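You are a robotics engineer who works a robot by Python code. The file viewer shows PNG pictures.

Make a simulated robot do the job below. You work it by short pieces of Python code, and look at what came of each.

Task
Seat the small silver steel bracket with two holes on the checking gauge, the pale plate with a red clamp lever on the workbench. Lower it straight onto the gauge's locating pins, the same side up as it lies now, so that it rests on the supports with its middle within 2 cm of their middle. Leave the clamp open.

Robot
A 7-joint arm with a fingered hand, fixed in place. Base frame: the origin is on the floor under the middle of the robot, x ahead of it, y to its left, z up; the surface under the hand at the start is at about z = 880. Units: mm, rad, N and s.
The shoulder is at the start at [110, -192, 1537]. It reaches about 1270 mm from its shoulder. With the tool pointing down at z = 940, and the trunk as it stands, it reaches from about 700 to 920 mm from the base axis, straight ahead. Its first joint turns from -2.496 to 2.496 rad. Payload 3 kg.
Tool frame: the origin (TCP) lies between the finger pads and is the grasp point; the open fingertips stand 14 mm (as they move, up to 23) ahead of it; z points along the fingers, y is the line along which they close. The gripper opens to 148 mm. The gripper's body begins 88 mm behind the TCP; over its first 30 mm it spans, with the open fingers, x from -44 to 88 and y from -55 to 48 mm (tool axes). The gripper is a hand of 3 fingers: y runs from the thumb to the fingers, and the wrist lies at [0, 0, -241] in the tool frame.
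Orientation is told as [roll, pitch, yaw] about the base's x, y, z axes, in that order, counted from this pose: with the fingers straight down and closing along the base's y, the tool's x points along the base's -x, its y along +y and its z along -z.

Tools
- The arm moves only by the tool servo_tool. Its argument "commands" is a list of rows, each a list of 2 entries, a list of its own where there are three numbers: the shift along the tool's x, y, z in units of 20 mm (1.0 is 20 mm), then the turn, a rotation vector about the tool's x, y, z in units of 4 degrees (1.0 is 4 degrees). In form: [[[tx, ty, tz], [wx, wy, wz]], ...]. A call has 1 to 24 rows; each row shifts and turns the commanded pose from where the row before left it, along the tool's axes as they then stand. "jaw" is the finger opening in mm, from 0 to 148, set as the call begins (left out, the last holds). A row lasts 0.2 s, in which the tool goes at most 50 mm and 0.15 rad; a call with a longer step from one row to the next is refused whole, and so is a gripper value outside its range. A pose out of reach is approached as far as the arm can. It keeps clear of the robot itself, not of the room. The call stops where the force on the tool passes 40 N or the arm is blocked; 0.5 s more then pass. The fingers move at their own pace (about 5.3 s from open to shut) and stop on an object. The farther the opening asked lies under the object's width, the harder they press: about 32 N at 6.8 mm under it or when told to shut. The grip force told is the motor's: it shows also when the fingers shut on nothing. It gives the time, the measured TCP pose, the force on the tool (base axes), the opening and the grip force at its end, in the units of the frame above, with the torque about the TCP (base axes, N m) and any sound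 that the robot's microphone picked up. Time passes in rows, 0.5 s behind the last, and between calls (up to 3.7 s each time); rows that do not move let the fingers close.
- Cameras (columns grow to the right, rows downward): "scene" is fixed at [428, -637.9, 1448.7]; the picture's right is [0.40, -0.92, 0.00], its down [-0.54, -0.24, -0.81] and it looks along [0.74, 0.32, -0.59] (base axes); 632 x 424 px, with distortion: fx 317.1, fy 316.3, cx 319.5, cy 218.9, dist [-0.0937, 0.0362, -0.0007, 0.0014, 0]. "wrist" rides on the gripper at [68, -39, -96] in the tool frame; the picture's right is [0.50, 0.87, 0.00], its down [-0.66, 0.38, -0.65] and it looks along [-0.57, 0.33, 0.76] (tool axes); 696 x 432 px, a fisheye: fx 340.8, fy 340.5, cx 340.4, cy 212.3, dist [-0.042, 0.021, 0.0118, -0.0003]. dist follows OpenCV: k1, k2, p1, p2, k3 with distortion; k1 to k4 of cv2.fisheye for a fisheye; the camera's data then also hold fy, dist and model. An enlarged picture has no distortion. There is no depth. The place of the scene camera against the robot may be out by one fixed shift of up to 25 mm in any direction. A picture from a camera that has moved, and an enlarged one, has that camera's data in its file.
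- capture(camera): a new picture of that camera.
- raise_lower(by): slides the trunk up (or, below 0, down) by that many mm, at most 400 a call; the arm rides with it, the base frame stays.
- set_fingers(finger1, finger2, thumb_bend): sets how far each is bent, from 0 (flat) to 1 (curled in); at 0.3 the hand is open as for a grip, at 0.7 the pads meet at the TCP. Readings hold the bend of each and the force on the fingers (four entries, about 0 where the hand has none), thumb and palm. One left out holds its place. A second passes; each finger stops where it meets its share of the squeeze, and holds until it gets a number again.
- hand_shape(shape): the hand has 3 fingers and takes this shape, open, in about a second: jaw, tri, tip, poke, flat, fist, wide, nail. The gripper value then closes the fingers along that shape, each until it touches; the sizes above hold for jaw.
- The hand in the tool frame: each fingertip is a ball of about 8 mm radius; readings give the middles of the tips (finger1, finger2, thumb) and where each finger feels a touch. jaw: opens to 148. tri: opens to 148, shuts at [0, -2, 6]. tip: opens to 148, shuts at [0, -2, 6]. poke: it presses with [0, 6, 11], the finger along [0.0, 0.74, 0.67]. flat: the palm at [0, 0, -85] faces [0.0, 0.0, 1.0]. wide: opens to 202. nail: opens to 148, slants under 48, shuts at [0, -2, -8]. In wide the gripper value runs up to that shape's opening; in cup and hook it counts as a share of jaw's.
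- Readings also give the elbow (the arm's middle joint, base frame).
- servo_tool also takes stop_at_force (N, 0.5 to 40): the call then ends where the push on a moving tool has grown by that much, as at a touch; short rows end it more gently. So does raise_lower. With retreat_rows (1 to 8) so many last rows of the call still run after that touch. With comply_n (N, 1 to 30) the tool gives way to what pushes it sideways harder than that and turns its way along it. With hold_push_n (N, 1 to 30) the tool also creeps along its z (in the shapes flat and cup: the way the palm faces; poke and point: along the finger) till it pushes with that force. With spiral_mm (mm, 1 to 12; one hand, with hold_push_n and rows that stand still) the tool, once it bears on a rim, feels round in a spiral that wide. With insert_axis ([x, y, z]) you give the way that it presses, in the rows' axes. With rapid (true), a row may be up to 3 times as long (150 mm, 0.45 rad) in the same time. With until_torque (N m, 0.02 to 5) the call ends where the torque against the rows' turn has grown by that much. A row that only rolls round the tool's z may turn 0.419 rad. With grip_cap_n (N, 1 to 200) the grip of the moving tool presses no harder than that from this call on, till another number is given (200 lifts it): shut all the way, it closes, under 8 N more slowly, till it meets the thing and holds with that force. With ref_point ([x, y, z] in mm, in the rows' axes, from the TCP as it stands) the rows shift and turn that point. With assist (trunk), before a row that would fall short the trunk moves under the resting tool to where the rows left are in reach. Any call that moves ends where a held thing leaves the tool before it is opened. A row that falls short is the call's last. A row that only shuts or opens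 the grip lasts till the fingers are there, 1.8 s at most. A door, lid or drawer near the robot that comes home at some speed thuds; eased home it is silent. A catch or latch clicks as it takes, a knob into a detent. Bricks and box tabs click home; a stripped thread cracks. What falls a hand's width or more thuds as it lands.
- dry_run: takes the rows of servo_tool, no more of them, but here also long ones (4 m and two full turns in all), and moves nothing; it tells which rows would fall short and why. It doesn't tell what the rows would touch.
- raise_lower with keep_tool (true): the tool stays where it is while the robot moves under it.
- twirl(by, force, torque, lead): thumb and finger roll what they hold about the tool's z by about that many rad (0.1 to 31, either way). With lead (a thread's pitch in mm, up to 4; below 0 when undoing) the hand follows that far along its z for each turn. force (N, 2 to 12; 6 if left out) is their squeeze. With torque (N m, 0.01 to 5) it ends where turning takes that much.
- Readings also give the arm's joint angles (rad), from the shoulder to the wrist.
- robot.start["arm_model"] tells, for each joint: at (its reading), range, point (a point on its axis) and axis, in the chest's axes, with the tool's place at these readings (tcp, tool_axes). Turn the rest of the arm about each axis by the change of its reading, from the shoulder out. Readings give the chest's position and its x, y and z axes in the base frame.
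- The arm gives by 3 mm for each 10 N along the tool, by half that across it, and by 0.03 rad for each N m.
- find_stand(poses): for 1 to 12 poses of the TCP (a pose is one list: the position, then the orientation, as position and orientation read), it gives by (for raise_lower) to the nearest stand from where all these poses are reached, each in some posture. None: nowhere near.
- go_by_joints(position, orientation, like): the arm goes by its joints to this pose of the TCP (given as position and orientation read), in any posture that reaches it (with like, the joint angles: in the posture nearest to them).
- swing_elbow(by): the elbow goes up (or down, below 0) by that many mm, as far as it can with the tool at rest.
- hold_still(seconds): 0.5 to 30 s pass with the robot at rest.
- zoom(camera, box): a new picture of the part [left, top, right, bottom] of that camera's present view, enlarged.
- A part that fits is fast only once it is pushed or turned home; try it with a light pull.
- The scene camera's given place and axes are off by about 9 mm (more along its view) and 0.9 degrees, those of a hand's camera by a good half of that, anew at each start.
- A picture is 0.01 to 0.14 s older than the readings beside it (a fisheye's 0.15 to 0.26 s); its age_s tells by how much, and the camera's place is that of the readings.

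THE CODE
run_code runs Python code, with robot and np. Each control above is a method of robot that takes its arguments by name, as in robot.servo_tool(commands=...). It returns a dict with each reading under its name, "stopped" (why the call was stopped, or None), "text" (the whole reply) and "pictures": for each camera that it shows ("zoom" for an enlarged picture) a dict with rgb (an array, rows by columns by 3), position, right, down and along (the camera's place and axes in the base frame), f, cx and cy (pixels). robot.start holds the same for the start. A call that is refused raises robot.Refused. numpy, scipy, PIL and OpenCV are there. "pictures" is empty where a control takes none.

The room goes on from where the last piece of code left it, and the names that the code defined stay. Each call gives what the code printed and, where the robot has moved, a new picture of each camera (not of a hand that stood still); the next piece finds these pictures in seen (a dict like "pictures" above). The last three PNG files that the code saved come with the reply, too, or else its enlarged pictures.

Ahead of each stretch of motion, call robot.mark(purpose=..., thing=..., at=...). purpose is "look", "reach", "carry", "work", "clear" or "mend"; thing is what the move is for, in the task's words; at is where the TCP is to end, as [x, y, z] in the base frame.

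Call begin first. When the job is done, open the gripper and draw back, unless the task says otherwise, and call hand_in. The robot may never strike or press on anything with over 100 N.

Request:
begin()

```text
The code runs in /workdir/runs/start0.
clock: 0.0
position: [902.9, 56.5, 1210.7]
orientation: [0.001, 0.002, 0.0]
force: [0.0, -0.1, -0.4]
torque: [-0.03, -0.02, -0.03]
gripper_width: 148.0
grasp_force: 0.1
shape: jaw
bend: [0.3, 0.3, 0.3]
finger forces: [0.1, 0.1, 0.0, 0.0, 0.1, 0.0]
fingertips: [[70.6, 41.3, 7.2], [-71.1, 41.1, 6.0], [-0.1, -82.6, 6.2]]
joint angles: [-0.014, 0.611, -0.192, 0.03, 0.103, -0.642, -1.148]
elbow: [662.6, -49.9, 1490.0]
trunk travel left (down, up): [-654.0, 236.0]
chest position: [4.1, -1.0, 1451.6]
chest axes: [[1.0, 0.0, -0.0024], [0.0, 1.0, 0.0007], [0.0024, -0.0007, 1.0]]
at 0 s; pictures: scene, wrist
```

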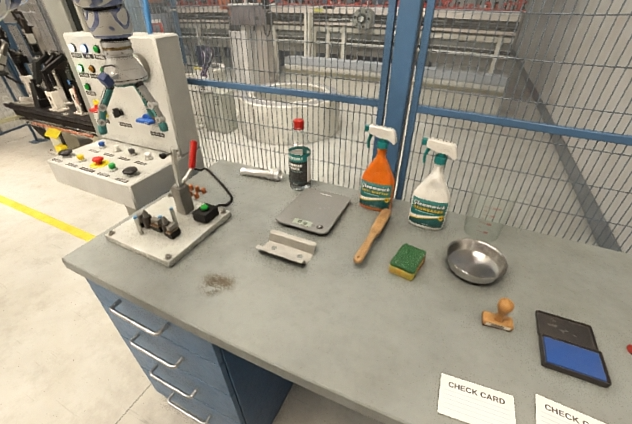

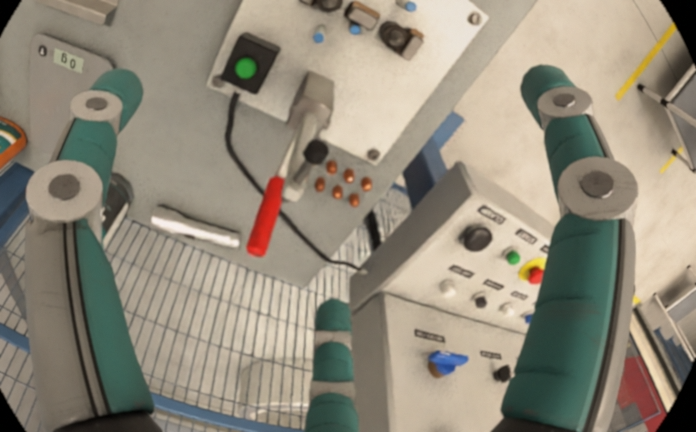

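```python
print(robot.start.keys())
for k,v in robot.start['pictures'].items():
    print(k,{a:b for a,b in v.items() if a!='rgb'})
print(robot.start['arm_model'])
z1=robot.zoom(camera='scene',box=[245,215,335,275])
z2=robot.zoom(camera='scene',box=[115,190,205,250])
z3=robot.zoom(camera='wrist',box=[280,0,440,100])
for z in (z1,z2,z3):
    print({a:(b if a!='rgb' else b.shape) for a,b in z['pictures']['zoom'].items()})
```

```text
dict_keys(['stopped', 'text', 'clock', 'position', 'orientation', 'force', 'torque', 'gripper_width', 'grasp_force', 'shape', 'bend', 'finger forces', 'fingertips', 'joint angles', 'elbow', 'trunk travel left (down, up)', 'chest position', 'chest axes', 'pictures', 'arm_model'])
scene {'position': array([ 428. , -637.9, 1448.7]), 'right': array([ 0.3997, -0.9167,  0.    ]), 'down': array([-0.5423, -0.2364, -0.8063]), 'along': array([ 0.7391,  0.3222, -0.5916]), 'f': 317.1, 'cx': 319.5, 'cy': 218.9, 'fy': 316.3, 'dist': array([-0.0937,  0.0362, -0.0007,  0.0014,  0.    ]), 'model': 'radial', 'age_s': 0.047}
wrist {'position': array([ 835.4,   17.1, 1307.6]), 'right': array([-0.5003,  0.8659,  0.002 ]), 'down': array([0.657 , 0.3781, 0.6523]), 'along': array([ 0.564 ,  0.3277, -0.7579]), 'f': 340.8, 'cx': 340.4, 'cy': 212.3, 'fy': 340.5, 'dist': array([-0.042 ,  0.021 ,  0.0118, -0.0003]), 'model': 'fisheye', 'age_s': 0.214}
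{'at': [-0.01344, 0.61034, -0.19234, 0.02915, 0.10297, -0.64228, -1.1486], 'range': [[-2.46091, 2.46091], [-0.41888, 0.64577], [-0.62832, 0.62832], [-0.29671, 0.64577], [-2.86234, 2.86234], [-0.68068, 0.68068], [-3.00197, 3.00197]], 'point': [[106.2, -190.9, 85.5], [227.0, -189.4, -91.7], [379.0, -172.2, -50.8], [658.2, -49.1, 39.1], [726.1, -18.6, 67.0], [897.3, 58.2, 5.0], [897.5, 58.2, -55.0]], 'axis': [[0.0024, -0.0007, -1.0], [0.0405, -2.9997, 0.0022], [0.5195, 0.0056, -1.9313], [1.4988, -3.6878, 0.3925], [0.8537, 0.3844, 0.3513], [1.2297, -2.7364, 0.0056], [0.0035, -0.0005, -1.0]], 'slides': [False, False, False, False, False, False, False], 'tcp': [898.1, 58.1, -235.6], 'tool_axes': [[-1.0, -0.0001, -0.0035], [-0.0001, 1.0, -0.0005], [0.0035, -0.0005, -1.0]]}
{'position': array([ 428. , -637.9, 1448.7]), 'right': array([ 0.3997, -0.9167,  0.    ]), 'down': array([-0.5423, -0.2364, -0.8063]), 'along': array([ 0.7391,  0.3222, -0.5916]), 'f': 2200.3, 'cx': 522.8, 'cy': 27.1, 'age_s': 0.047, 'rgb': (421, 632, 3)}
{'position': array([ 428. , -637.9, 1448.7]), 'right': array([ 0.3997, -0.9167,  0.    ]), 'down': array([-0.5423, -0.2364, -0.8063]), 'along': array([ 0.7391,  0.3222, -0.5916]), 'f': 2075.4, 'cx': 1391.7, 'cy': 202.4, 'age_s': 0.047, 'rgb': (421, 632, 3)}
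{'position': array([ 835.4,   17.1, 1307.6]), 'right': array([-0.5003,  0.8659,  0.002 ]), 'down': array([0.657 , 0.3781, 0.6523]), 'along': array([ 0.564 ,  0.3277, -0.7579]), 'f': 1226.6, 'cx': 258.5, 'cy': 1025.5, 'age_s': 0.214, 'rgb': (696, 696, 3)}
at 0 s; pictures: 002_zoom.png, 003_zoom.png, 004_zoom.png
```

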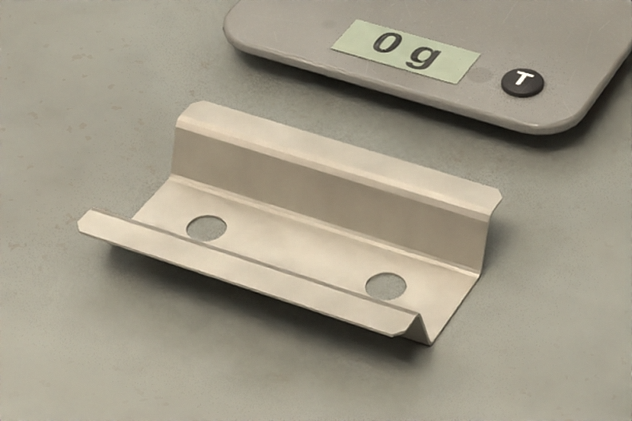

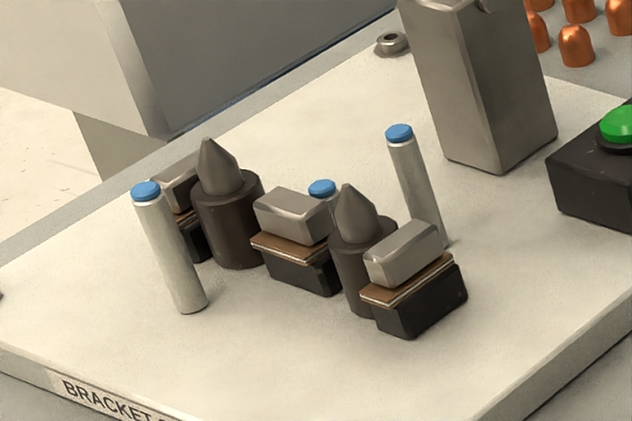

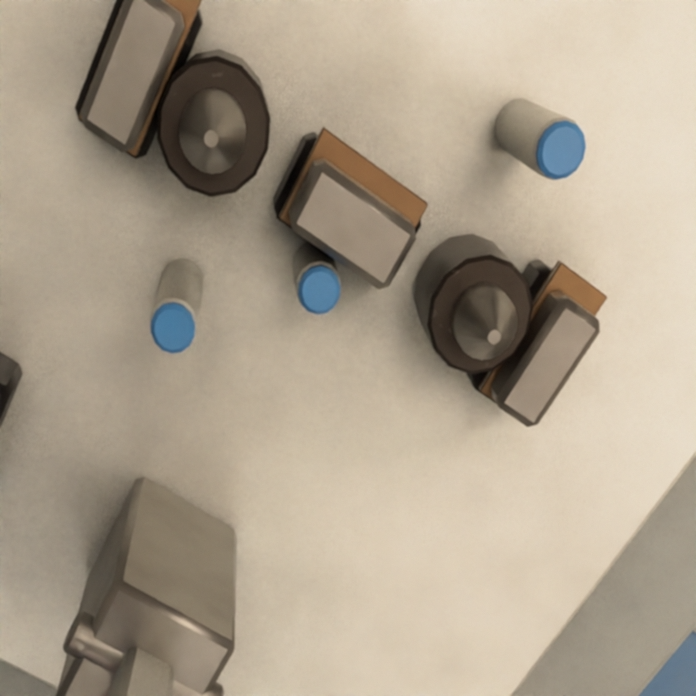

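```python
import cv2
from PIL import Image
from scipy.spatial.transform import Rotation as Rot
np.set_printoptions(precision=3,suppress=True,linewidth=150)
def ray(p,u,v):
    if 'dist' in p:
        K=np.array([[p['f'],0,p['cx']],[0,p['fy'],p['cy']],[0,0,1.]])
        pt=np.array([[[u,v]]],float)
        if p['model']=='fisheye': x,y=cv2.fisheye.undistortPoints(pt,K,np.array(p['dist']))[0,0]
        else: x,y=cv2.undistortPoints(pt,K,np.array(p['dist']))[0,0]
    else:
        x=(u-p['cx'])/p['f'];y=(v-p['cy'])/p.get('fy',p['f'])
    d=x*np.array(p['right'])+y*np.array(p['down'])+np.array(p['along'])
    return np.array(p['position'],float),d/np.linalg.norm(d)
def onz(p,u,v,z):
    o,d=ray(p,u,v);return o+d*(z-o[2])/d[2]
def tri(*rs):
    A=np.zeros((3,3));b=np.zeros(3)
    for o,d in rs:
        M=np.eye(3)-np.outer(d,d);A+=M;b+=M@o
    x=np.linalg.solve(A,b)
    return x,[np.linalg.norm(np.cross(x-o,d)) for o,d in rs]
def proj(p,X):
    d=np.array(X,float)-p['position']
    c=np.array([d@p['right'],d@p['down'],d@p['along']])
    if 'dist' in p:
        K=np.array([[p['f'],0,p['cx']],[0,p['fy'],p['cy']],[0,0,1.]])
        if p['model']=='fisheye': return cv2.fisheye.projectPoints(c.reshape(1,1,3),np.zeros(3),np.zeros(3),K,np.array(p['dist']))[0].ravel()
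        return cv2.projectPoints(c.reshape(1,1,3),np.zeros(3),np.zeros(3),K,np.array(p['dist']))[0].ravel()
    return np.array([p['cx']+p['f']*c[0]/c[2],p['cy']+p['f']*c[1]/c[2]])
Z1,Z2,Z3=[z['pictures']['zoom'] for z in (z1,z2,z3)]
for n,a,b in [('pinL',(206,139),(494,337)),('pinR',(347,185),(211,139)),('blue near',(146,189),(561,149)),('blue mid',(321,186),(319,289)),('blue far',(399,131),(173,327))]:
    print(n,tri(ray(Z2,*a),ray(Z3,*b)))
for n,a in [('h1',(206,228)),('h2',(385,286)),('webfarL',(170,177)),('webfarR',(480,275)),('webnearR',(432,345))]:
    print(n,onz(Z1,*a,882))
z4=robot.zoom(camera='scene',box=[90,130,250,280])
z5=robot.zoom(camera='wrist',box=[20,0,160,90])
z6=robot.zoom(camera='scene',box=[70,0,210,150])
```

```text
pinL (array([872.955,  98.487, 963.113]), [np.float64(8.695924555997454), np.float64(8.695924555997598)])
pinR (array([872.33 ,  18.933, 962.253]), [np.float64(7.586339286139026), np.float64(7.586339286139241)])
blue near (array([834.757,  87.172, 966.933]), [np.float64(9.056735996804688), np.float64(9.056735996804703)])
blue mid (array([888.287,  58.842, 939.847]), [np.float64(7.737892945947649), np.float64(7.737892945947662)])
blue far (array([910.746,  29.33 , 961.056]), [np.float64(7.324739683015271), np.float64(7.324739683015109)])
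h1 [ 966.431 -269.367  882.   ]
h2 [ 964.803 -347.485  882.   ]
webfarL [ 987.28  -240.764  882.   ]
webfarR [ 984.555 -377.655  882.   ]
webnearR [ 943.607 -377.097  882.   ]
at 0 s; pictures: 005_zoom.png, 006_zoom.png, 007_zoom.png
```

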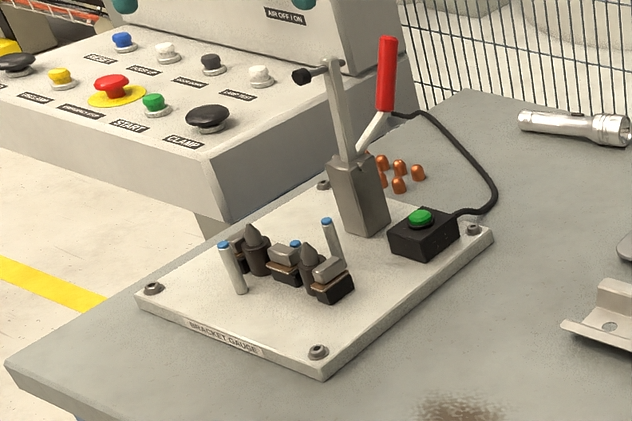

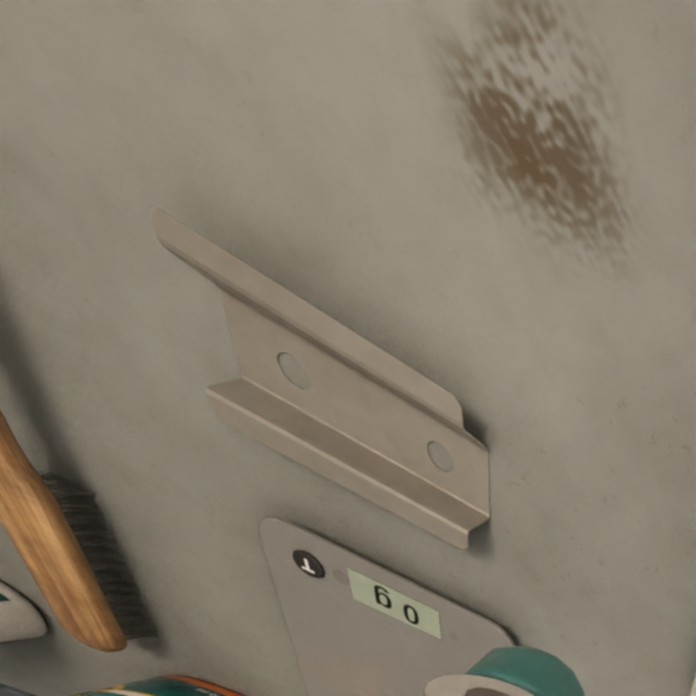

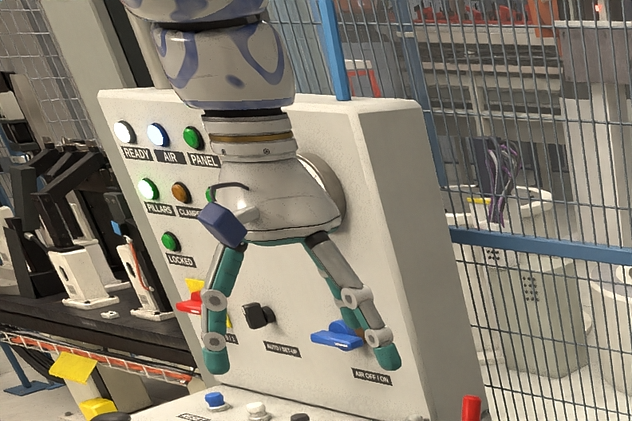

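```python
Z4,Z5,Z6=[z['pictures']['zoom'] for z in (z4,z5,z6)]
for n,a,b in [('h1',(206,228),(440,455)),('h2',(385,286),(293,370)),('webfarL',(170,177),(489,518)),('webfarR',(480,275),(241,377))]:
    print(n,tri(ray(Z1,*a),ray(Z5,*b)), onz(Z5,*b,882))
for yaw in (-np.pi/2,np.pi/2):
    print(yaw,robot.find_stand(poses=[[965,-308,905,0,0,yaw],[965,-308,1020,0,0,yaw],[880,58,1020,0,0,yaw],[880,58,960,0,0,yaw]])['text'])
z7=robot.zoom(camera='wrist',box=[210,60,410,260]);Z7=z7['pictures']['zoom']
z8=robot.zoom(camera='scene',box=[140,135,240,215]);Z8=z8['pictures']['zoom']
z9=robot.zoom(camera='wrist',box=[40,0,130,40]);Z9=z9['pictures']['zoom']
```

```text
h1 (array([ 961.473, -271.764,  885.79 ]), [np.float64(1.086227189188094), np.float64(1.086227189187715)]) [ 961.589 -273.57   882.   ]
h2 (array([ 960.393, -350.217,  887.261]), [np.float64(0.44993086812282956), np.float64(0.44993086812247785)]) [ 962.378 -355.192  882.   ]
webfarL (array([ 984.421, -242.304,  884.215]), [np.float64(0.5287325444129118), np.float64(0.5287325444125472)]) [ 984.693 -243.297  882.   ]
webfarR (array([ 980.898, -380.244,  887.443]), [np.float64(1.286888806554499), np.float64(1.2868888065544257)]) [ 984.016 -386.542  882.   ]
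-1.5707963267948966 by: None
1.5707963267948966 by: None
at 0 s; pictures: scene, wrist, 010_zoom.png, 011_zoom.png, 012_zoom.png
```

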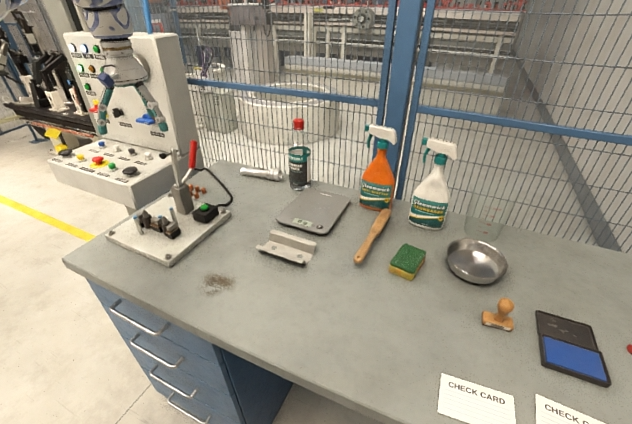

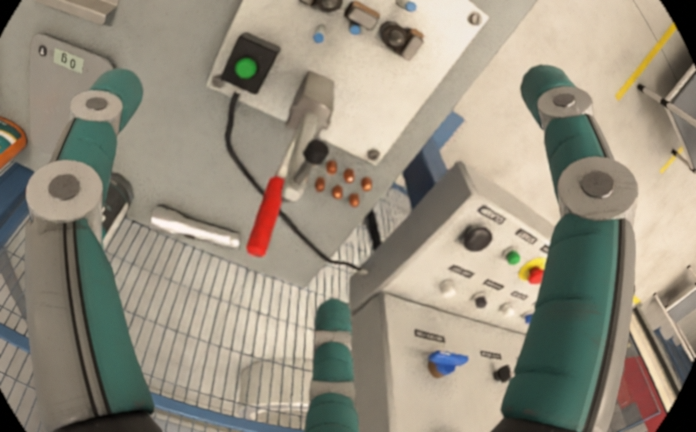

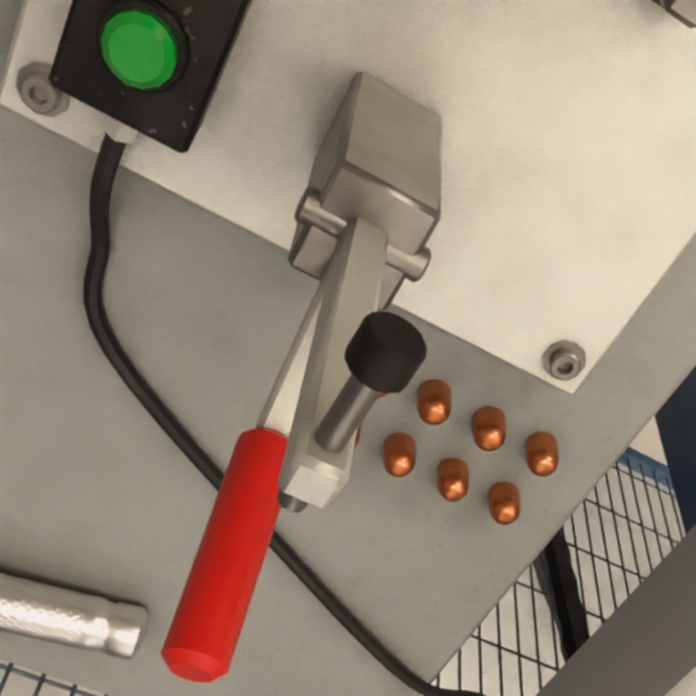

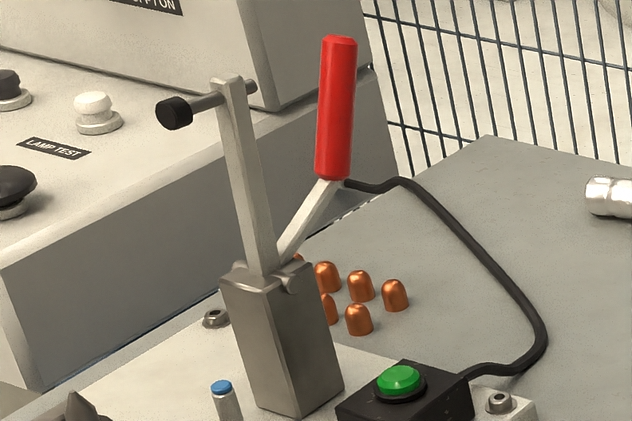

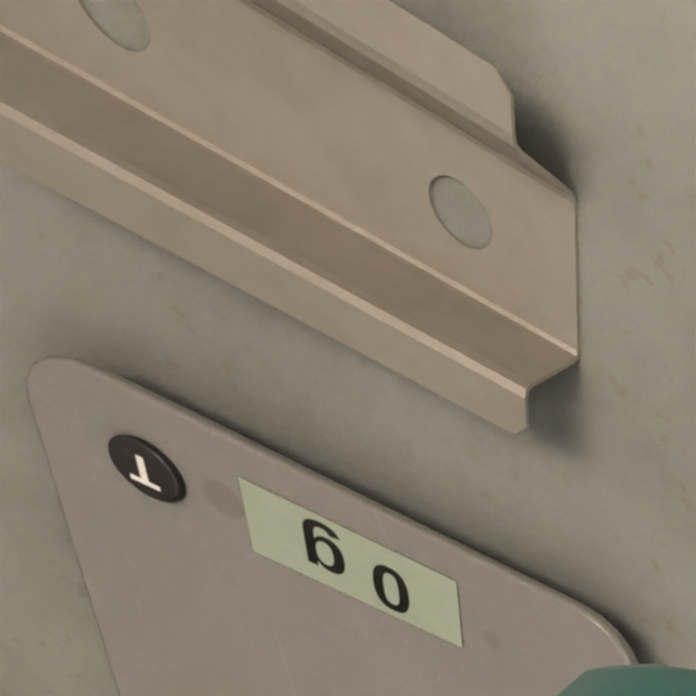

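```python
for P in ([945,-308,905],[980,-308,905],[945,-308,1020],[860,58,1020],[860,58,960],[890,58,960]):
    out=[]
    for yaw in (-150,-90,-30,30,90,150):
        r=robot.find_stand(poses=[P+[0,0,np.radians(yaw)]])
        out.append((yaw,r.get('by')))
    print(P,out)
```

```text
[945, -308, 905] [(-150, -300.0), (-90, -300.0), (-30, -300.0), (30, -300.0), (90, -300.0), (150, -300.0)]
[980, -308, 905] [(-150, None), (-90, None), (-30, None), (30, None), (90, None), (150, None)]
[945, -308, 1020] [(-150, -100.0), (-90, -100.0), (-30, -100.0), (30, -100.0), (90, -100.0), (150, -100.0)]
[860, 58, 1020] [(-150, -100.0), (-90, -100.0), (-30, -100.0), (30, -100.0), (90, -100.0), (150, -100.0)]
[860, 58, 960] [(-150, -100.0), (-90, -100.0), (-30, -100.0), (30, -100.0), (90, -100.0), (150, -100.0)]
[890, 58, 960] [(-150, -300.0), (-90, -300.0), (-30, -300.0), (30, -300.0), (90, -300.0), (150, -300.0)]
at 0 s; pictures: scene, wrist
```

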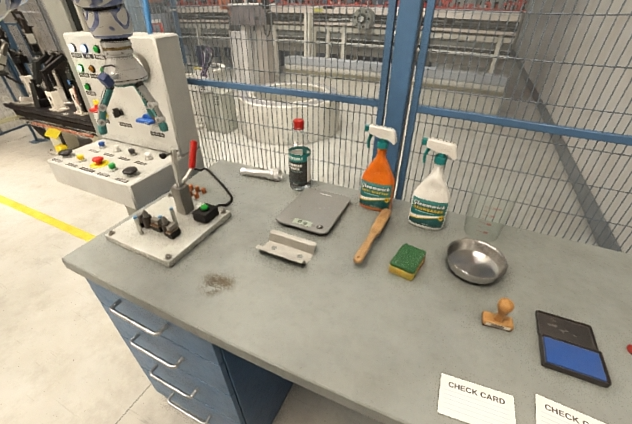

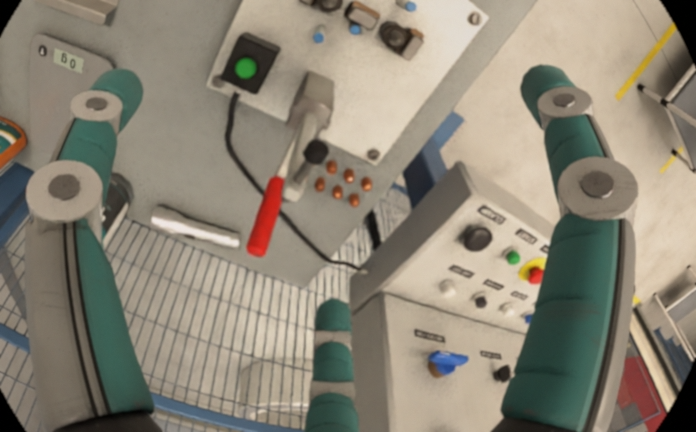

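```python
from scipy.optimize import least_squares
S0=robot.start['pictures']['scene'];W0=robot.start['pictures']['wrist']
corr={'pinL':[(Z2,206,139),(Z3,494,337)],'pinR':[(Z2,347,185),(Z3,211,139)],'bn':[(Z2,146,189),(Z3,561,149)],'bm':[(Z2,321,186),(Z3,319,289)],'bf':[(Z2,399,131),(Z3,173,327)],
'h1':[(Z1,206,228),(Z9,461,211)],'h2':[(Z1,385,286),(Z5,293,370)],'wfl':[(Z1,170,177),(Z9,577,352)],'wfr':[(Z1,480,275),(Z5,241,377)],
'T':[(Z1,522,80),(Z9,146,469)],'lcd1':[(Z1,331,48),(Z9,457,582)],'lcd2':[(Z1,357,19),(Z9,463,648)],'lcd3':[(Z1,481,54),(Z9,254,552)],'lcd4':[(Z1,459,84),(Z9,239,477)],
'green':[(Z8,398,378),(Z7,139,49)],'screwFL':[(Z8,214,315),(Z7,566,364)],'screwFR':[(Z8,499,398),(Z7,38,92)],'redtop':[(Z8,339,38),(Z7,194,668)],'rubber':[(Z8,166,115),(Z7,391,338)],'armtop':[(Z8,226,80),(Z7,311,488)],'clampbase':[(Z2,499,174),(Z7,362,72)],
'corner':[(Z8,485,135),(Z7,430,686)],'cu':[(Z8,393,281),(Z7,398,458)]}
corr.pop('cu')
def cray(p,u,v,x):
    o,d=ray(p,u,v)
    k=0 if abs(o[0]-428)<1 else 6
    return o+x[k:k+3],Rot.from_rotvec(x[k+3:k+6]).apply(d)
R0=np.diag([-1,1,-1.])
def Rof(r): return Rot.from_euler('xyz',r['orientation']).as_matrix()@R0
tips=[np.array(robot.start['position'])+Rof(robot.start)@np.array(t) for t in robot.start['fingertips']]
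def res(x):
    r=[]
    for n,obs in corr.items():
        rs=[cray(*o,x) for o in obs]
        nn=np.cross(rs[0][1],rs[1][1]);nn/=np.linalg.norm(nn)
        r.append((rs[0][0]-rs[1][0])@nn/0.7)
    for t,uv in ((tips[1],(374,347)),(tips[2],(388,359)),(tips[0],(216,363))):
        pass
    r+=list(x[0:3]/15)+list(x[3:6]/0.012)+list(x[6:9]/3.5)+list(x[9:12]/0.007)
    return np.array(r)
s=least_squares(res,np.zeros(12),loss='soft_l1');print(s.x,res(s.x))
for n,obs in corr.items(): print(n,tri(*[cray(*o,s.x) for o in obs])[0])
for t in tips: print(t,proj(Z6,t),proj(W0,t))
am=robot.start['arm_model']
def fk(q):
    R=np.eye(3);t=np.zeros(3)
    for i in range(7):
        Ri=Rot.from_rotvec(np.array(am['axis'][i])*(q[i]-am['at'][i])).as_matrix();p=np.array(am['point'][i])
        t=t+R@(p-Ri@p);R=R@Ri
    return R@np.array(am['tcp'])+t,R@np.array(am['tool_axes']).T
rg=np.array(am['range'])
def ik(P,R,dz,q0=None):
    Pc=np.array(P)-np.array(robot.start['chest position'])-[0,0,dz]
    def f(q):
        p,r=fk(q);return np.r_[p-Pc,300*Rot.from_matrix(r@R.T).as_rotvec(),0.05*(q-am['at'])]
    s=least_squares(f,np.array(am['at']) if q0 is None else q0,bounds=(rg[:,0],rg[:,1]))
    return s.x,np.linalg.norm(s.fun[:6])
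def Ry(yaw,pitch=0,roll=0): return Rot.from_euler('xyz',[roll,pitch,yaw]).as_matrix()@R0
for dz in (-200,-250,-300,-350,-400):
  for P in ([945,-311,905],[977,-311,905],[945,-311,1030],[857,58,1030],[857,58,955]):
    print(dz,P,*ik(P,Ry(np.pi/2),dz))
```

```text
[ 402.639  648.188 -138.765   -0.       0.       0.001   -0.839   -0.84     0.835    0.      -0.      -0.   ] [ 0.046  0.039  0.055  0.043  0.023  0.063  0.078  0.049  0.082  0.061  0.052  0.055  0.07   0.055  0.015  0.004  0.024 -0.057 -0.022 -0.027  0.027
 -1.    26.843 43.213 -9.251 -0.029  0.017  0.056 -0.24  -0.24   0.238  0.015 -0.009 -0.034]
pinL [ 834.811   17.017 1305.453]
pinR [ 834.814   16.319 1305.439]
bn [ 834.475   16.93  1305.466]
bm [ 834.95    16.667 1305.243]
bf [ 835.148   16.402 1305.446]
h1 [ 835.66    13.709 1304.673]
h2 [ 835.659   12.986 1304.666]
wfl [ 835.845   13.973 1304.676]
wfr [ 835.85    12.708 1304.662]
T [ 836.743   12.944 1304.819]
lcd1 [ 836.637   13.71  1304.811]
lcd2 [ 836.854   13.707 1304.808]
lcd3 [ 836.856   13.165 1304.802]
lcd4 [ 836.641   13.162 1304.802]
green [ 835.793   15.914 1305.226]
screwFL [ 836.183   17.674 1304.95 ]
screwFR [ 836.197   15.642 1304.921]
redtop [ 836.657   16.669 1306.621]
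rubber [ 835.498   16.647 1306.692]
armtop [ 835.895   16.664 1306.703]
clampbase [ 835.623   16.525 1304.9  ]
corner [ 838.903   18.257 1304.548]
[ 832.286   97.807 1203.683] [187.002 367.217] [536.569 104.125]
[ 973.988   97.606 1204.599] [327.871 317.622] [340.705 310.391]
[ 902.987  -26.094 1204.417] [364.973 359.871] [142.035 103.432]
-200 [945, -311, 905] [ 0.63   0.526 -0.355  0.09  -0.012 -0.635 -3.002] 27.674420337806154
-200 [977, -311, 905] [ 0.541  0.522 -0.299  0.097 -0.027 -0.631 -3.002] 44.401578306637504
-200 [945, -311, 1030] [ 0.61   0.592 -0.319  0.089  0.131 -0.681 -3.002] 28.3354828666182
-200 [857, 58, 1030] [ 0.288  0.614 -0.405  0.073  0.222 -0.681 -2.535] 1.3437100473887226e-05
-200 [857, 58, 955] [ 0.324  0.568 -0.447  0.076  0.115 -0.653 -2.532] 1.3854562154685149e-05
-250 [945, -311, 905] [ 0.631  0.544 -0.348  0.106  0.035 -0.67  -3.002] 26.06137431371065
-250 [977, -311, 905] [ 0.544  0.541 -0.293  0.109  0.016 -0.663 -3.002] 43.35331193196613
-250 [945, -311, 1030] [ 0.591  0.625 -0.297  0.072  0.185 -0.681 -3.002] 34.852389529274866
-250 [857, 58, 1030] [ 0.218  0.646 -0.347  0.051  0.268 -0.681 -2.574] 6.850124002350685
-250 [857, 58, 955] [ 0.311  0.593 -0.428  0.085  0.178 -0.681 -2.526] 1.3003816064922971e-05
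-300 [945, -311, 905] [ 0.618  0.575 -0.33   0.098  0.099 -0.681 -3.002] 26.52242694714126
-300 [977, -311, 905] [ 0.537  0.565 -0.28   0.109  0.065 -0.681 -3.002] 44.14321818616291
-300 [945, -311, 1030] [ 0.572  0.646 -0.275  0.067  0.218 -0.681 -3.002] 46.272930633869215
-300 [857, 58, 1030] [ 0.162  0.646 -0.299  0.058  0.266 -0.681 -2.603] 45.60790666452747
-300 [857, 58, 955] [ 0.256  0.634 -0.378  0.059  0.254 -0.681 -2.552] 1.4182996291471537e-05
-350 [945, -311, 905] [ 0.601  0.609 -0.308  0.08   0.16  -0.681 -3.002] 31.141092959692514
-350 [977, -311, 905] [ 0.526  0.597 -0.264  0.093  0.117 -0.681 -3.002] 48.47194105106077
-350 [945, -311, 1030] [ 0.561  0.646 -0.256  0.082  0.237 -0.681 -3.002] 73.62019415807231
-350 [857, 58, 1030] [ 0.172  0.646 -0.29   0.076  0.3   -0.681 -2.595] 83.60693902725738
-350 [857, 58, 955] [ 0.186  0.646 -0.321  0.054  0.265 -0.681 -2.59 ] 26.292467325367642
-400 [945, -311, 905] [ 0.582  0.641 -0.286  0.065  0.208 -0.681 -3.002] 39.39047272641699
-400 [977, -311, 905] [ 0.513  0.627 -0.247  0.079  0.159 -0.681 -3.002] 56.239181691508485
-400 [945, -311, 1030] [ 0.561  0.646 -0.242  0.1    0.268 -0.681 -3.002] 106.55459987205997
-400 [857, 58, 1030] [ 0.248  0.646 -0.317  0.105  0.384 -0.681 -2.547] 119.9184715306535
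-400 [857, 58, 955] [ 0.155  0.646 -0.288  0.065  0.275 -0.681 -2.606] 64.74682338017547
at 0 s; pictures: none, as the robot has not moved
```

```python
corr.pop('corner',None)
def res(x):
    r=[]
    for n,obs in corr.items():
        rs=[cray(*o,x) for o in obs]
        nn=np.cross(rs[0][1],rs[1][1]);nn/=np.linalg.norm(nn)
        b=rs[0][0]-rs[1][0]
        r.append(b@nn/np.linalg.norm(b)*785/0.7)
    r+=list(x[0:3]/15)+list(x[3:6]/0.012)+list(x[6:9]/3.5)+list(x[9:12]/0.007)
    return np.array(r)
s=least_squares(res,np.zeros(12));print(s.x,res(s.x));X0=s.x
for n,obs in corr.items(): print(n,tri(*[cray(*o,s.x) for o in obs])[0])
for dz in (-100,-150,-200,-250,-300):
  for P in ([977,-311,905],[985,-311,905],[977,-311,1030],[888,58,1030],[888,58,955]):
    print(dz,P,*ik(P,Ry(-np.pi/2),dz))
```

```text
[-9.026  9.344 14.484 -0.008 -0.007  0.011  0.491 -0.509 -0.789  0.005  0.001 -0.002] [ 0.301 -0.117 -0.109  0.317 -0.599 -0.117  0.186 -0.809  0.331 -0.484  0.144  0.615  0.987 -0.708 -0.37  -0.024  0.353 -0.765 -0.225  1.017  0.056
 -0.602  0.623  0.966 -0.664 -0.574  0.929  0.14  -0.145 -0.225  0.724  0.191 -0.239]
pinL [864.721 101.282 976.132]
pinR [864.677  23.815 976.274]
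bn [827.838  91.215 977.845]
bm [879.838  62.353 954.314]
bf [901.273  33.236 977.052]
h1 [ 956.049 -259.284  898.392]
h2 [ 955.941 -336.983  898.463]
wfl [ 976.016 -230.655  898.522]
wfr [ 976.439 -366.729  898.47 ]
T [1072.185 -340.69   915.887]
lcd1 [1060.983 -258.429  914.136]
lcd2 [1084.292 -258.535  913.998]
lcd3 [1084.339 -316.815  913.915]
lcd4 [1061.35  -317.274  913.706]
green [970.999 -20.128 954.861]
screwFL [1015.88   175.201  920.427]
screwFR [1014.571  -49.606  922.776]
redtop [1063.912   62.487 1106.805]
rubber [ 939.985   61.032 1111.512]
armtop [ 982.934   62.758 1113.608]
clampbase [953.247  47.001 917.885]
-100 [977, -311, 905] [ 0.191  0.462 -0.028  0.129 -0.01  -0.624 -0.139] 17.52292442861669
-100 [985, -311, 905] [ 0.19   0.462 -0.028  0.129 -0.01  -0.62  -0.138] 23.680052059950544
-100 [977, -311, 1030] [ 0.191  0.519 -0.027  0.126 -0.    -0.681 -0.137] 10.772759348114768
-100 [888, 58, 1030] [-0.429  0.598  0.101 -0.038 -0.043 -0.546  0.23 ] 1.4645728902290796e-05
-100 [888, 58, 955] [-0.461  0.557  0.126 -0.026 -0.024 -0.522  0.21 ] 1.4880071809707731e-05
-150 [977, -311, 905] [ 0.191  0.484 -0.028  0.129 -0.007 -0.649 -0.138] 12.862210056820464
-150 [985, -311, 905] [ 0.19   0.484 -0.028  0.129 -0.007 -0.645 -0.137] 19.039810839575406
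-150 [977, -311, 1030] [ 0.191  0.552 -0.027  0.103  0.006 -0.681 -0.135] 13.380426003307866
-150 [888, 58, 1030] [-0.41   0.621  0.085 -0.036 -0.048 -0.572  0.24 ] 1.4294714269997533e-05
-150 [888, 58, 955] [-0.441  0.585  0.11  -0.036 -0.039 -0.536  0.223] 1.472527903066946e-05
-200 [977, -311, 905] [ 0.191  0.507 -0.028  0.129 -0.003 -0.673 -0.137] 10.809109383462404
-200 [985, -311, 905] [ 0.19   0.507 -0.028  0.129 -0.003 -0.668 -0.136] 16.994084546620034
-200 [977, -311, 1030] [ 0.192  0.584 -0.026  0.083  0.011 -0.681 -0.135] 19.427195285332637
-200 [888, 58, 1030] [-0.407  0.638  0.081 -0.022 -0.055 -0.608  0.241] 1.3841523609230896e-05
-200 [888, 58, 955] [-0.418  0.61   0.092 -0.038 -0.046 -0.558  0.236] 1.4445344087024867e-05
-250 [977, -311, 905] [ 0.191  0.536 -0.027  0.114  0.003 -0.681 -0.136] 11.618670631380633
-250 [985, -311, 905] [ 0.19   0.533 -0.027  0.119  0.002 -0.681 -0.135] 17.655594309742565
-250 [977, -311, 1030] [ 0.192  0.613 -0.026  0.067  0.016 -0.681 -0.135] 28.508890355686294
-250 [888, 58, 1030] [-0.036  0.646 -0.174  0.02   0.136 -0.665  0.418] 4.3171269313463014e-05
-250 [888, 58, 955] [-0.406  0.63   0.081 -0.03  -0.051 -0.589  0.242] 1.4025550824656681e-05
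-300 [977, -311, 905] [ 0.191  0.568 -0.026  0.093  0.008 -0.681 -0.135] 16.000804164511646
-300 [985, -311, 905] [ 0.19   0.565 -0.026  0.098  0.008 -0.681 -0.134] 21.769525179618242
-300 [977, -311, 1030] [ 0.193  0.641 -0.025  0.053  0.021 -0.681 -0.135] 40.28317294195779
-300 [888, 58, 1030] [-0.44   0.646  0.096  0.037 -0.082 -0.681  0.22 ] 27.565312038924603
-300 [888, 58, 955] [-0.093  0.646 -0.138 -0.009  0.105 -0.63   0.384] 5.268239574718953e-05
at 0 s; pictures: none, as the robot has not moved
```

```python
def res(x):
    r=[]
    for n,obs in corr.items():
        rs=[cray(*o,x) for o in obs]
        nn=np.cross(rs[0][1],rs[1][1]);nn/=np.linalg.norm(nn)
        b=rs[0][0]-rs[1][0]
        r.append(b@nn/np.linalg.norm(b)*785/0.7)
    for t,uv in ((tips[2],(388,359)),(tips[0],(216,363))):
        o,d=cray(Z6,*uv,x); r+=list(np.cross(t-o,d)/1.5)
    r.append((tri(*[cray(*o,x) for o in corr['h1']])[0][2]-882)/4)
    r+=list(x[0:3]/15)+list(x[3:6]/0.012)+list(x[6:9]/3.5)+list(x[9:12]/0.007)
    return np.array(r)
s=least_squares(res,np.zeros(12));print(s.x,res(s.x));X0=s.x
corr.update({'flFL':[(Z1,191,103),(Z9,527,427)],'flFL2':[(Z1,205,101),(Z9,512,433)],'flNL':[(Z1,77,226),(Z9,513,95)],'flNL2':[(Z1,80,233),(Z9,495,66)],'flNR':[(Z1,391,336),(Z5,163,207)],'flFR':[(Z1,489,216),(Z5,206,390)]})
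for n,obs in corr.items(): print(n,*tri(*[cray(*o,s.x) for o in obs]))
for dz in (-100,-150,-200,-250):
  for P in ([945,-305,905],[945,-305,1000],[945,-305,1210+dz],[856,58,1005],[856,58,955]):
    print(dz,P,*ik(P,Ry(-np.pi/6),dz))
# thumb joints
Rt=Rof(robot.start);Pt=np.array(robot.start['position'])
for uv,xx in (((64,186),11),((96,104),9),((122,88),0)):
    o,d=ray(W0,*uv);o=Rt.T@(o-Pt);d=Rt.T@d;print(o+d*(xx-o[0])/d[0])
```

```text
[-18.51   -5.393  10.367  -0.009  -0.007   0.012  -0.438  -1.515  -8.562   0.003   0.003  -0.002] [ 0.184 -0.232 -0.31   0.202 -0.647 -0.147  0.2   -0.842  0.372 -0.425  0.16   0.621  1.022 -0.662 -0.37  -0.01   0.32  -0.566 -0.     1.28  -0.013
  0.246 -0.212 -0.038  0.573 -0.324  0.01   0.105 -1.234 -0.36   0.691 -0.765 -0.547  0.979 -0.125 -0.433 -2.446  0.404  0.465 -0.264]
pinL [863.821 101.341 960.883] [np.float64(0.06555602114467833), np.float64(0.06555602114440211)]
pinR [863.766  22.185 961.183] [np.float64(0.08286135668392888), np.float64(0.08286135668383307)]
bn [826.156  91.06  962.665] [np.float64(0.11062418533682429), np.float64(0.1106241853366937)]
bm [879.211  61.502 938.716] [np.float64(0.0719224158101886), np.float64(0.07192241581000941)]
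bf [901.134  31.818 961.948] [np.float64(0.2309273085998043), np.float64(0.23092730860019064)]
h1 [ 956.811 -267.056  882.42 ] [np.float64(0.05238871596115417), np.float64(0.052388715961165344)]
h2 [ 956.666 -346.356  882.696] [np.float64(0.07121247935650454), np.float64(0.0712124793564002)]
wfl [ 977.198 -237.817  882.468] [np.float64(0.3004074372998101), np.float64(0.30040743730011676)]
wfr [ 977.569 -376.69   882.764] [np.float64(0.13263215231853343), np.float64(0.13263215231846953)]
T [1075.301 -350.01   900.371] [np.float64(0.15170913398610072), np.float64(0.151709133985698)]
lcd1 [1063.903 -266.073  898.401] [np.float64(0.05720560787957523), np.float64(0.05720560787952467)]
lcd2 [1087.678 -266.165  898.248] [np.float64(0.22167206839234774), np.float64(0.22167206839190529)]
lcd3 [1087.705 -325.641  898.295] [np.float64(0.3649009702884686), np.float64(0.364900970288418)]
lcd4 [1064.254 -326.128  898.1  ] [np.float64(0.23617268950282203), np.float64(0.23617268950273704)]
green [972.242 -22.742 939.432] [np.float64(0.13196043152598766), np.float64(0.13196043152612247)]
screwFL [1017.882  176.517  904.066] [np.float64(0.003502017818215411), np.float64(0.0035020178180978257)]
screwFR [1016.621  -52.908  906.783] [np.float64(0.11427703259077956), np.float64(0.11427703259090156)]
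redtop [1067.248   61.948 1094.311] [np.float64(0.20184927027320143), np.float64(0.20184927027308783)]
rubber [ 940.949   60.595 1099.022] [np.float64(0.00016030498425444048), np.float64(0.00016030498448290254)]
armtop [ 984.754   62.323 1101.197] [np.float64(0.45693138955541457), np.float64(0.4569313895554104)]
clampbase [954.055  45.716 901.617] [np.float64(0.004671976982199545), np.float64(0.004671976982250709)]
flFL [ 997.83  -237.532  906.027] [np.float64(0.05230885816246298), np.float64(0.05230885816237728)]
flFL2 [1001.908 -241.784  905.756] [np.float64(0.13599237915992046), np.float64(0.13599237916002846)]
flNL [ 916.114 -237.14   905.137] [np.float64(0.31173699762004015), np.float64(0.3117369976199582)]
flNL2 [ 912.448 -240.765  905.687] [np.float64(0.07571524924782459), np.float64(0.07571524924762996)]
flNR [ 911.984 -371.365  904.594] [np.float64(1.1489602745554544), np.float64(1.148960274555473)]
flFR [ 987.64  -376.123  905.157] [np.float64(0.6616518361054233), np.float64(0.6616518361055601)]
-100 [945, -305, 905] [ 0.148  0.5    0.003  0.046  0.001 -0.562 -1.202] 8.455801158914523e-07
-100 [945, -305, 1000] [ 0.161  0.559 -0.006  0.013  0.002 -0.577 -1.196] 1.0024357713942292e-06
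-100 [945, -305, 1110] [ 0.17   0.601 -0.012  0.031  0.006 -0.644 -1.191] 7.856665906810003e-07
-100 [856, 58, 1005] [-0.134  0.615 -0.13  -0.101  0.072 -0.479 -0.672] 5.5335019912416794e-06
-100 [856, 58, 955] [-0.144  0.587 -0.124 -0.097  0.049 -0.457 -0.67 ] 5.926204799797148e-06
-150 [945, -305, 905] [ 0.156  0.534 -0.002  0.022  0.    -0.564 -1.198] 1.0025270095877127e-06
-150 [945, -305, 1000] [ 0.166  0.582 -0.01   0.014  0.004 -0.601 -1.193] 8.974082223226277e-07
-150 [945, -305, 1060] [ 0.17   0.601 -0.012  0.031  0.006 -0.644 -1.191] 7.856665906810003e-07
-150 [856, 58, 1005] [-0.128  0.64  -0.132 -0.099  0.091 -0.505 -0.676] 5.1723669410591585e-06
-150 [856, 58, 955] [-0.134  0.615 -0.13  -0.101  0.072 -0.479 -0.672] 5.5335019912416794e-06
-200 [945, -305, 905] [ 0.162  0.562 -0.007  0.012  0.002 -0.579 -1.195] 9.957175000618895e-07
-200 [945, -305, 1000] [ 0.169  0.599 -0.012  0.027  0.006 -0.636 -1.192] 7.76203649385925e-07
-200 [945, -305, 1010] [ 0.17   0.601 -0.012  0.031  0.006 -0.644 -1.191] 7.856665906810003e-07
-200 [856, 58, 1005] [ 0.164  0.646 -0.331 -0.022  0.228 -0.591 -0.537] 2.0498784689282504e-05
-200 [856, 58, 955] [-0.128  0.64  -0.132 -0.099  0.091 -0.505 -0.676] 5.1723669410591585e-06
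-250 [945, -305, 905] [ 0.166  0.584 -0.01   0.015  0.004 -0.604 -1.193] 8.830986378066933e-07
-250 [945, -305, 1000] [ 0.19   0.609 -0.026  0.054  0.015 -0.681 -1.18 ] 0.5876567281316744
-250 [945, -305, 960] [ 0.17   0.601 -0.012  0.031  0.006 -0.644 -1.191] 7.856665906810003e-07
-250 [856, 58, 1005] [ 0.233  0.646 -0.363  0.036  0.265 -0.661 -0.48 ] 1.826650524433771e-05
-250 [856, 58, 955] [ 0.164  0.646 -0.331 -0.022  0.228 -0.591 -0.537] 2.0498784689282504e-05
[ 11.    -74.725 -51.832]
[  9.    -88.613 -17.55 ]
[  0.    -94.675  10.392]
at 0 s; pictures: none, as the robot has not moved
```

```python
cur=robot.start
def rows_from(poses,P=None,R=None):
    P=np.array(cur['position'],float) if P is None else P; R=Rof(cur) if R is None else R
    rows=[]
    for p,r in poses:
        t=R.T@(np.array(p)-P)/20; w=np.degrees(Rot.from_matrix(R.T@r).as_rotvec())/4
        rows.append([t.tolist(),w.tolist()]);P=np.array(p,float);R=r
    return rows
def bez(ctrl,R1,n,Rs=None):
    Rs=Rof(cur) if Rs is None else Rs
    ctrl=[np.array(c,float) for c in ctrl];w=Rot.from_matrix(R1@Rs.T).as_rotvec();out=[]
    for i in range(1,n+1):
        s=i/n;s=s*s*(3-2*s);c=ctrl
        while len(c)>1:c=[a*(1-s)+b*s for a,b in zip(c[:-1],c[1:])]
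        out.append((c[0],Rot.from_rotvec(w*s).as_matrix()@Rs))
    return out
RG=Ry(-np.pi/6)
path=bez([cur['position'],[915,-200,1205],[939,-307,1130]],RG,14)
print(robot.dry_run(commands=rows_from(path))['text'])
print(robot.dry_run(commands=rows_from(path+[([939,-307,z],RG) for z in (1080,1035,1000,950,908)]))['text'])
print(robot.find_stand(poses=[[939,-307,908,0,0,-np.pi/6],[939,-307,1000,0,0,-np.pi/6],[846,61,1005,0,0,-np.pi/6],[846,61,965,0,0,-np.pi/6]])['text'])
F=[robot.zoom(camera='wrist',box=b)['pictures']['zoom'] for b in ([70,55,160,135],[505,50,595,135],[293,285,373,365])]
```

```text
every row is in reach
fingertips at the last pose, as now bent (base frame): [[897.0, -235.0, 1126.0], [1020.0, -306.0, 1126.0], [897.0, -377.0, 1126.0]]
would fall short: row 19 (row 19: the arm can't take that pose from this posture; short by 43.0 mm and 0.0 rad; the last pose is in reach with the trunk moved by -50.0 mm; with assist the robot looks for a place from which the rows are in reach)
fingertips at the last pose, as now bent (base frame): [[898.0, -235.0, 904.0], [1021.0, -306.0, 904.0], [898.0, -377.0, 904.0]]
by: -200.0
at 0 s; pictures: scene, wrist, 054_zoom.png, 055_zoom.png, 056_zoom.png
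```

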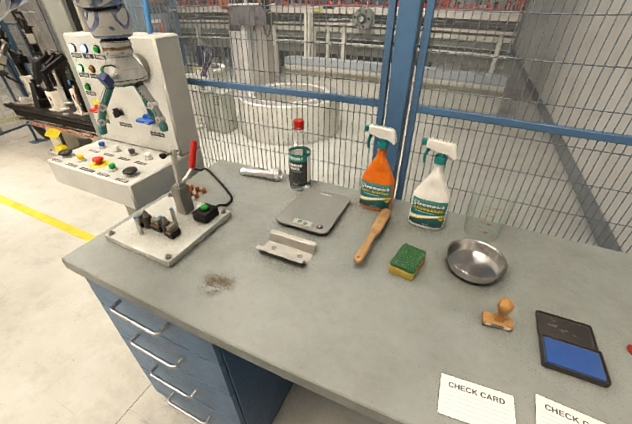

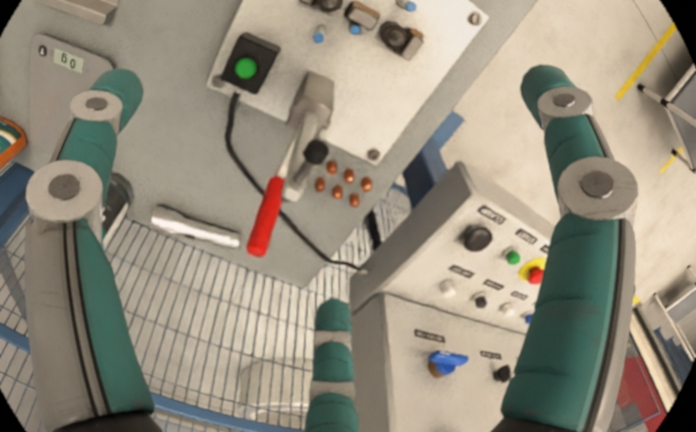

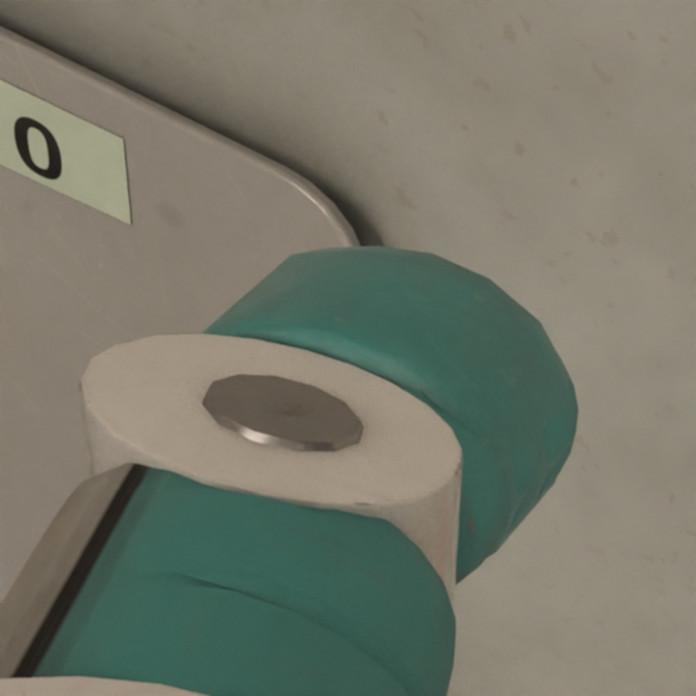

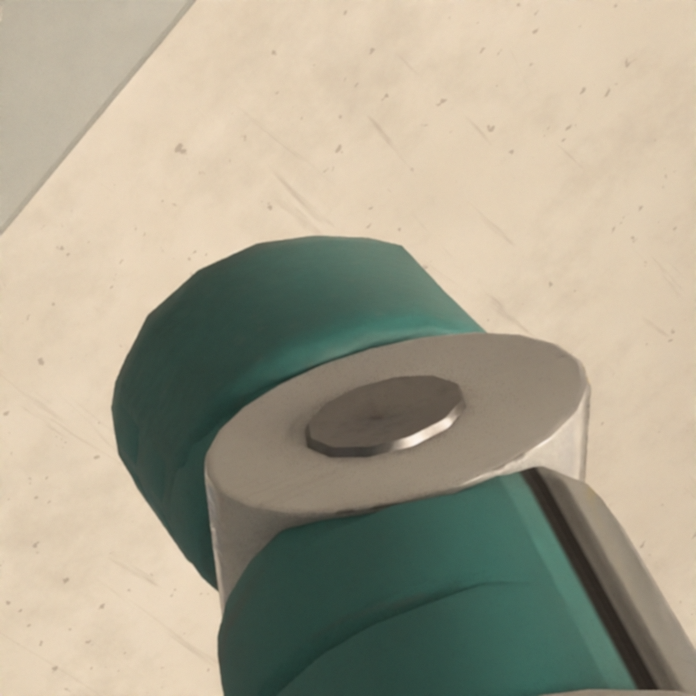

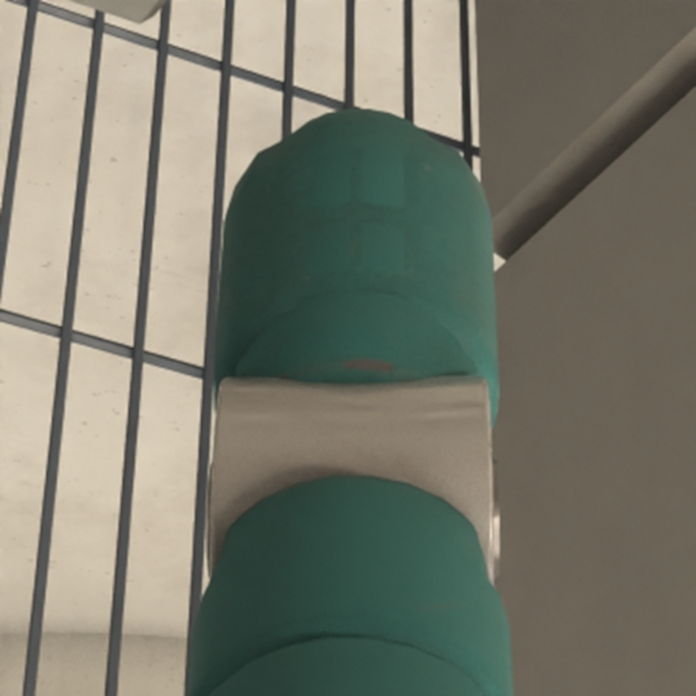

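```python
def show(r):
    print({k:r.get(k) for k in ('stopped','position','orientation','force','torque','gripper_width','grasp_force','bend','finger forces','fingertips','joint angles','trunk travel left (down, up)')})
robot.mark(purpose='reach',thing='silver steel bracket',at=[939,-307,1000])
path=bez([cur['position'],[915,-200,1210],[939,-307,1170]],RG,14)
cur=robot.servo_tool(commands=rows_from(path));show(cur)
r1=cur
W1=robot.capture(camera='wrist')['pictures']['wrist']
A1=robot.zoom(camera='wrist',box=[260,0,420,110])['pictures']['zoom']
if cur['stopped'] is None:
    cur=robot.raise_lower(by=-170);show(cur)
```

```text
{'stopped': None, 'position': [941.9, -307.9, 1170.1], 'orientation': [0.002, 0.004, -0.524], 'force': [0.6, 0.1, -0.2], 'torque': [-0.01, 0.0, 0.01], 'gripper_width': 148.0, 'grasp_force': 0.0, 'bend': [0.3, 0.3, 0.3], 'finger forces': [0.0, 0.0, 0.0, 0.0, 0.1, 0.0], 'fingertips': [[70.6, 41.3, 7.2], [-71.1, 41.1, 6.0], [-0.1, -82.6, 6.2]], 'joint angles': [0.4, 0.6, -0.176, 0.014, 0.084, -0.614, -1.082], 'trunk travel left (down, up)': [-654.0, 236.0]}
{'stopped': None, 'position': [940.5, -307.4, 1000.3], 'orientation': [0.002, 0.002, -0.524], 'force': [0.5, -0.2, 1.0], 'torque': [0.0, 0.02, 0.0], 'gripper_width': 148.0, 'grasp_force': 0.2, 'bend': [0.3, 0.3, 0.3], 'finger forces': [0.0, 0.1, 0.1, 0.0, 0.1, 0.0], 'fingertips': [[70.6, 41.3, 7.2], [-71.1, 41.1, 6.0], [-0.1, -82.6, 6.2]], 'joint angles': [0.41, 0.6, -0.183, 0.012, 0.086, -0.613, -1.077], 'trunk travel left (down, up)': [-484.0, 406.0]}
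at 6 s; pictures: scene, wrist, 060_zoom.png
```

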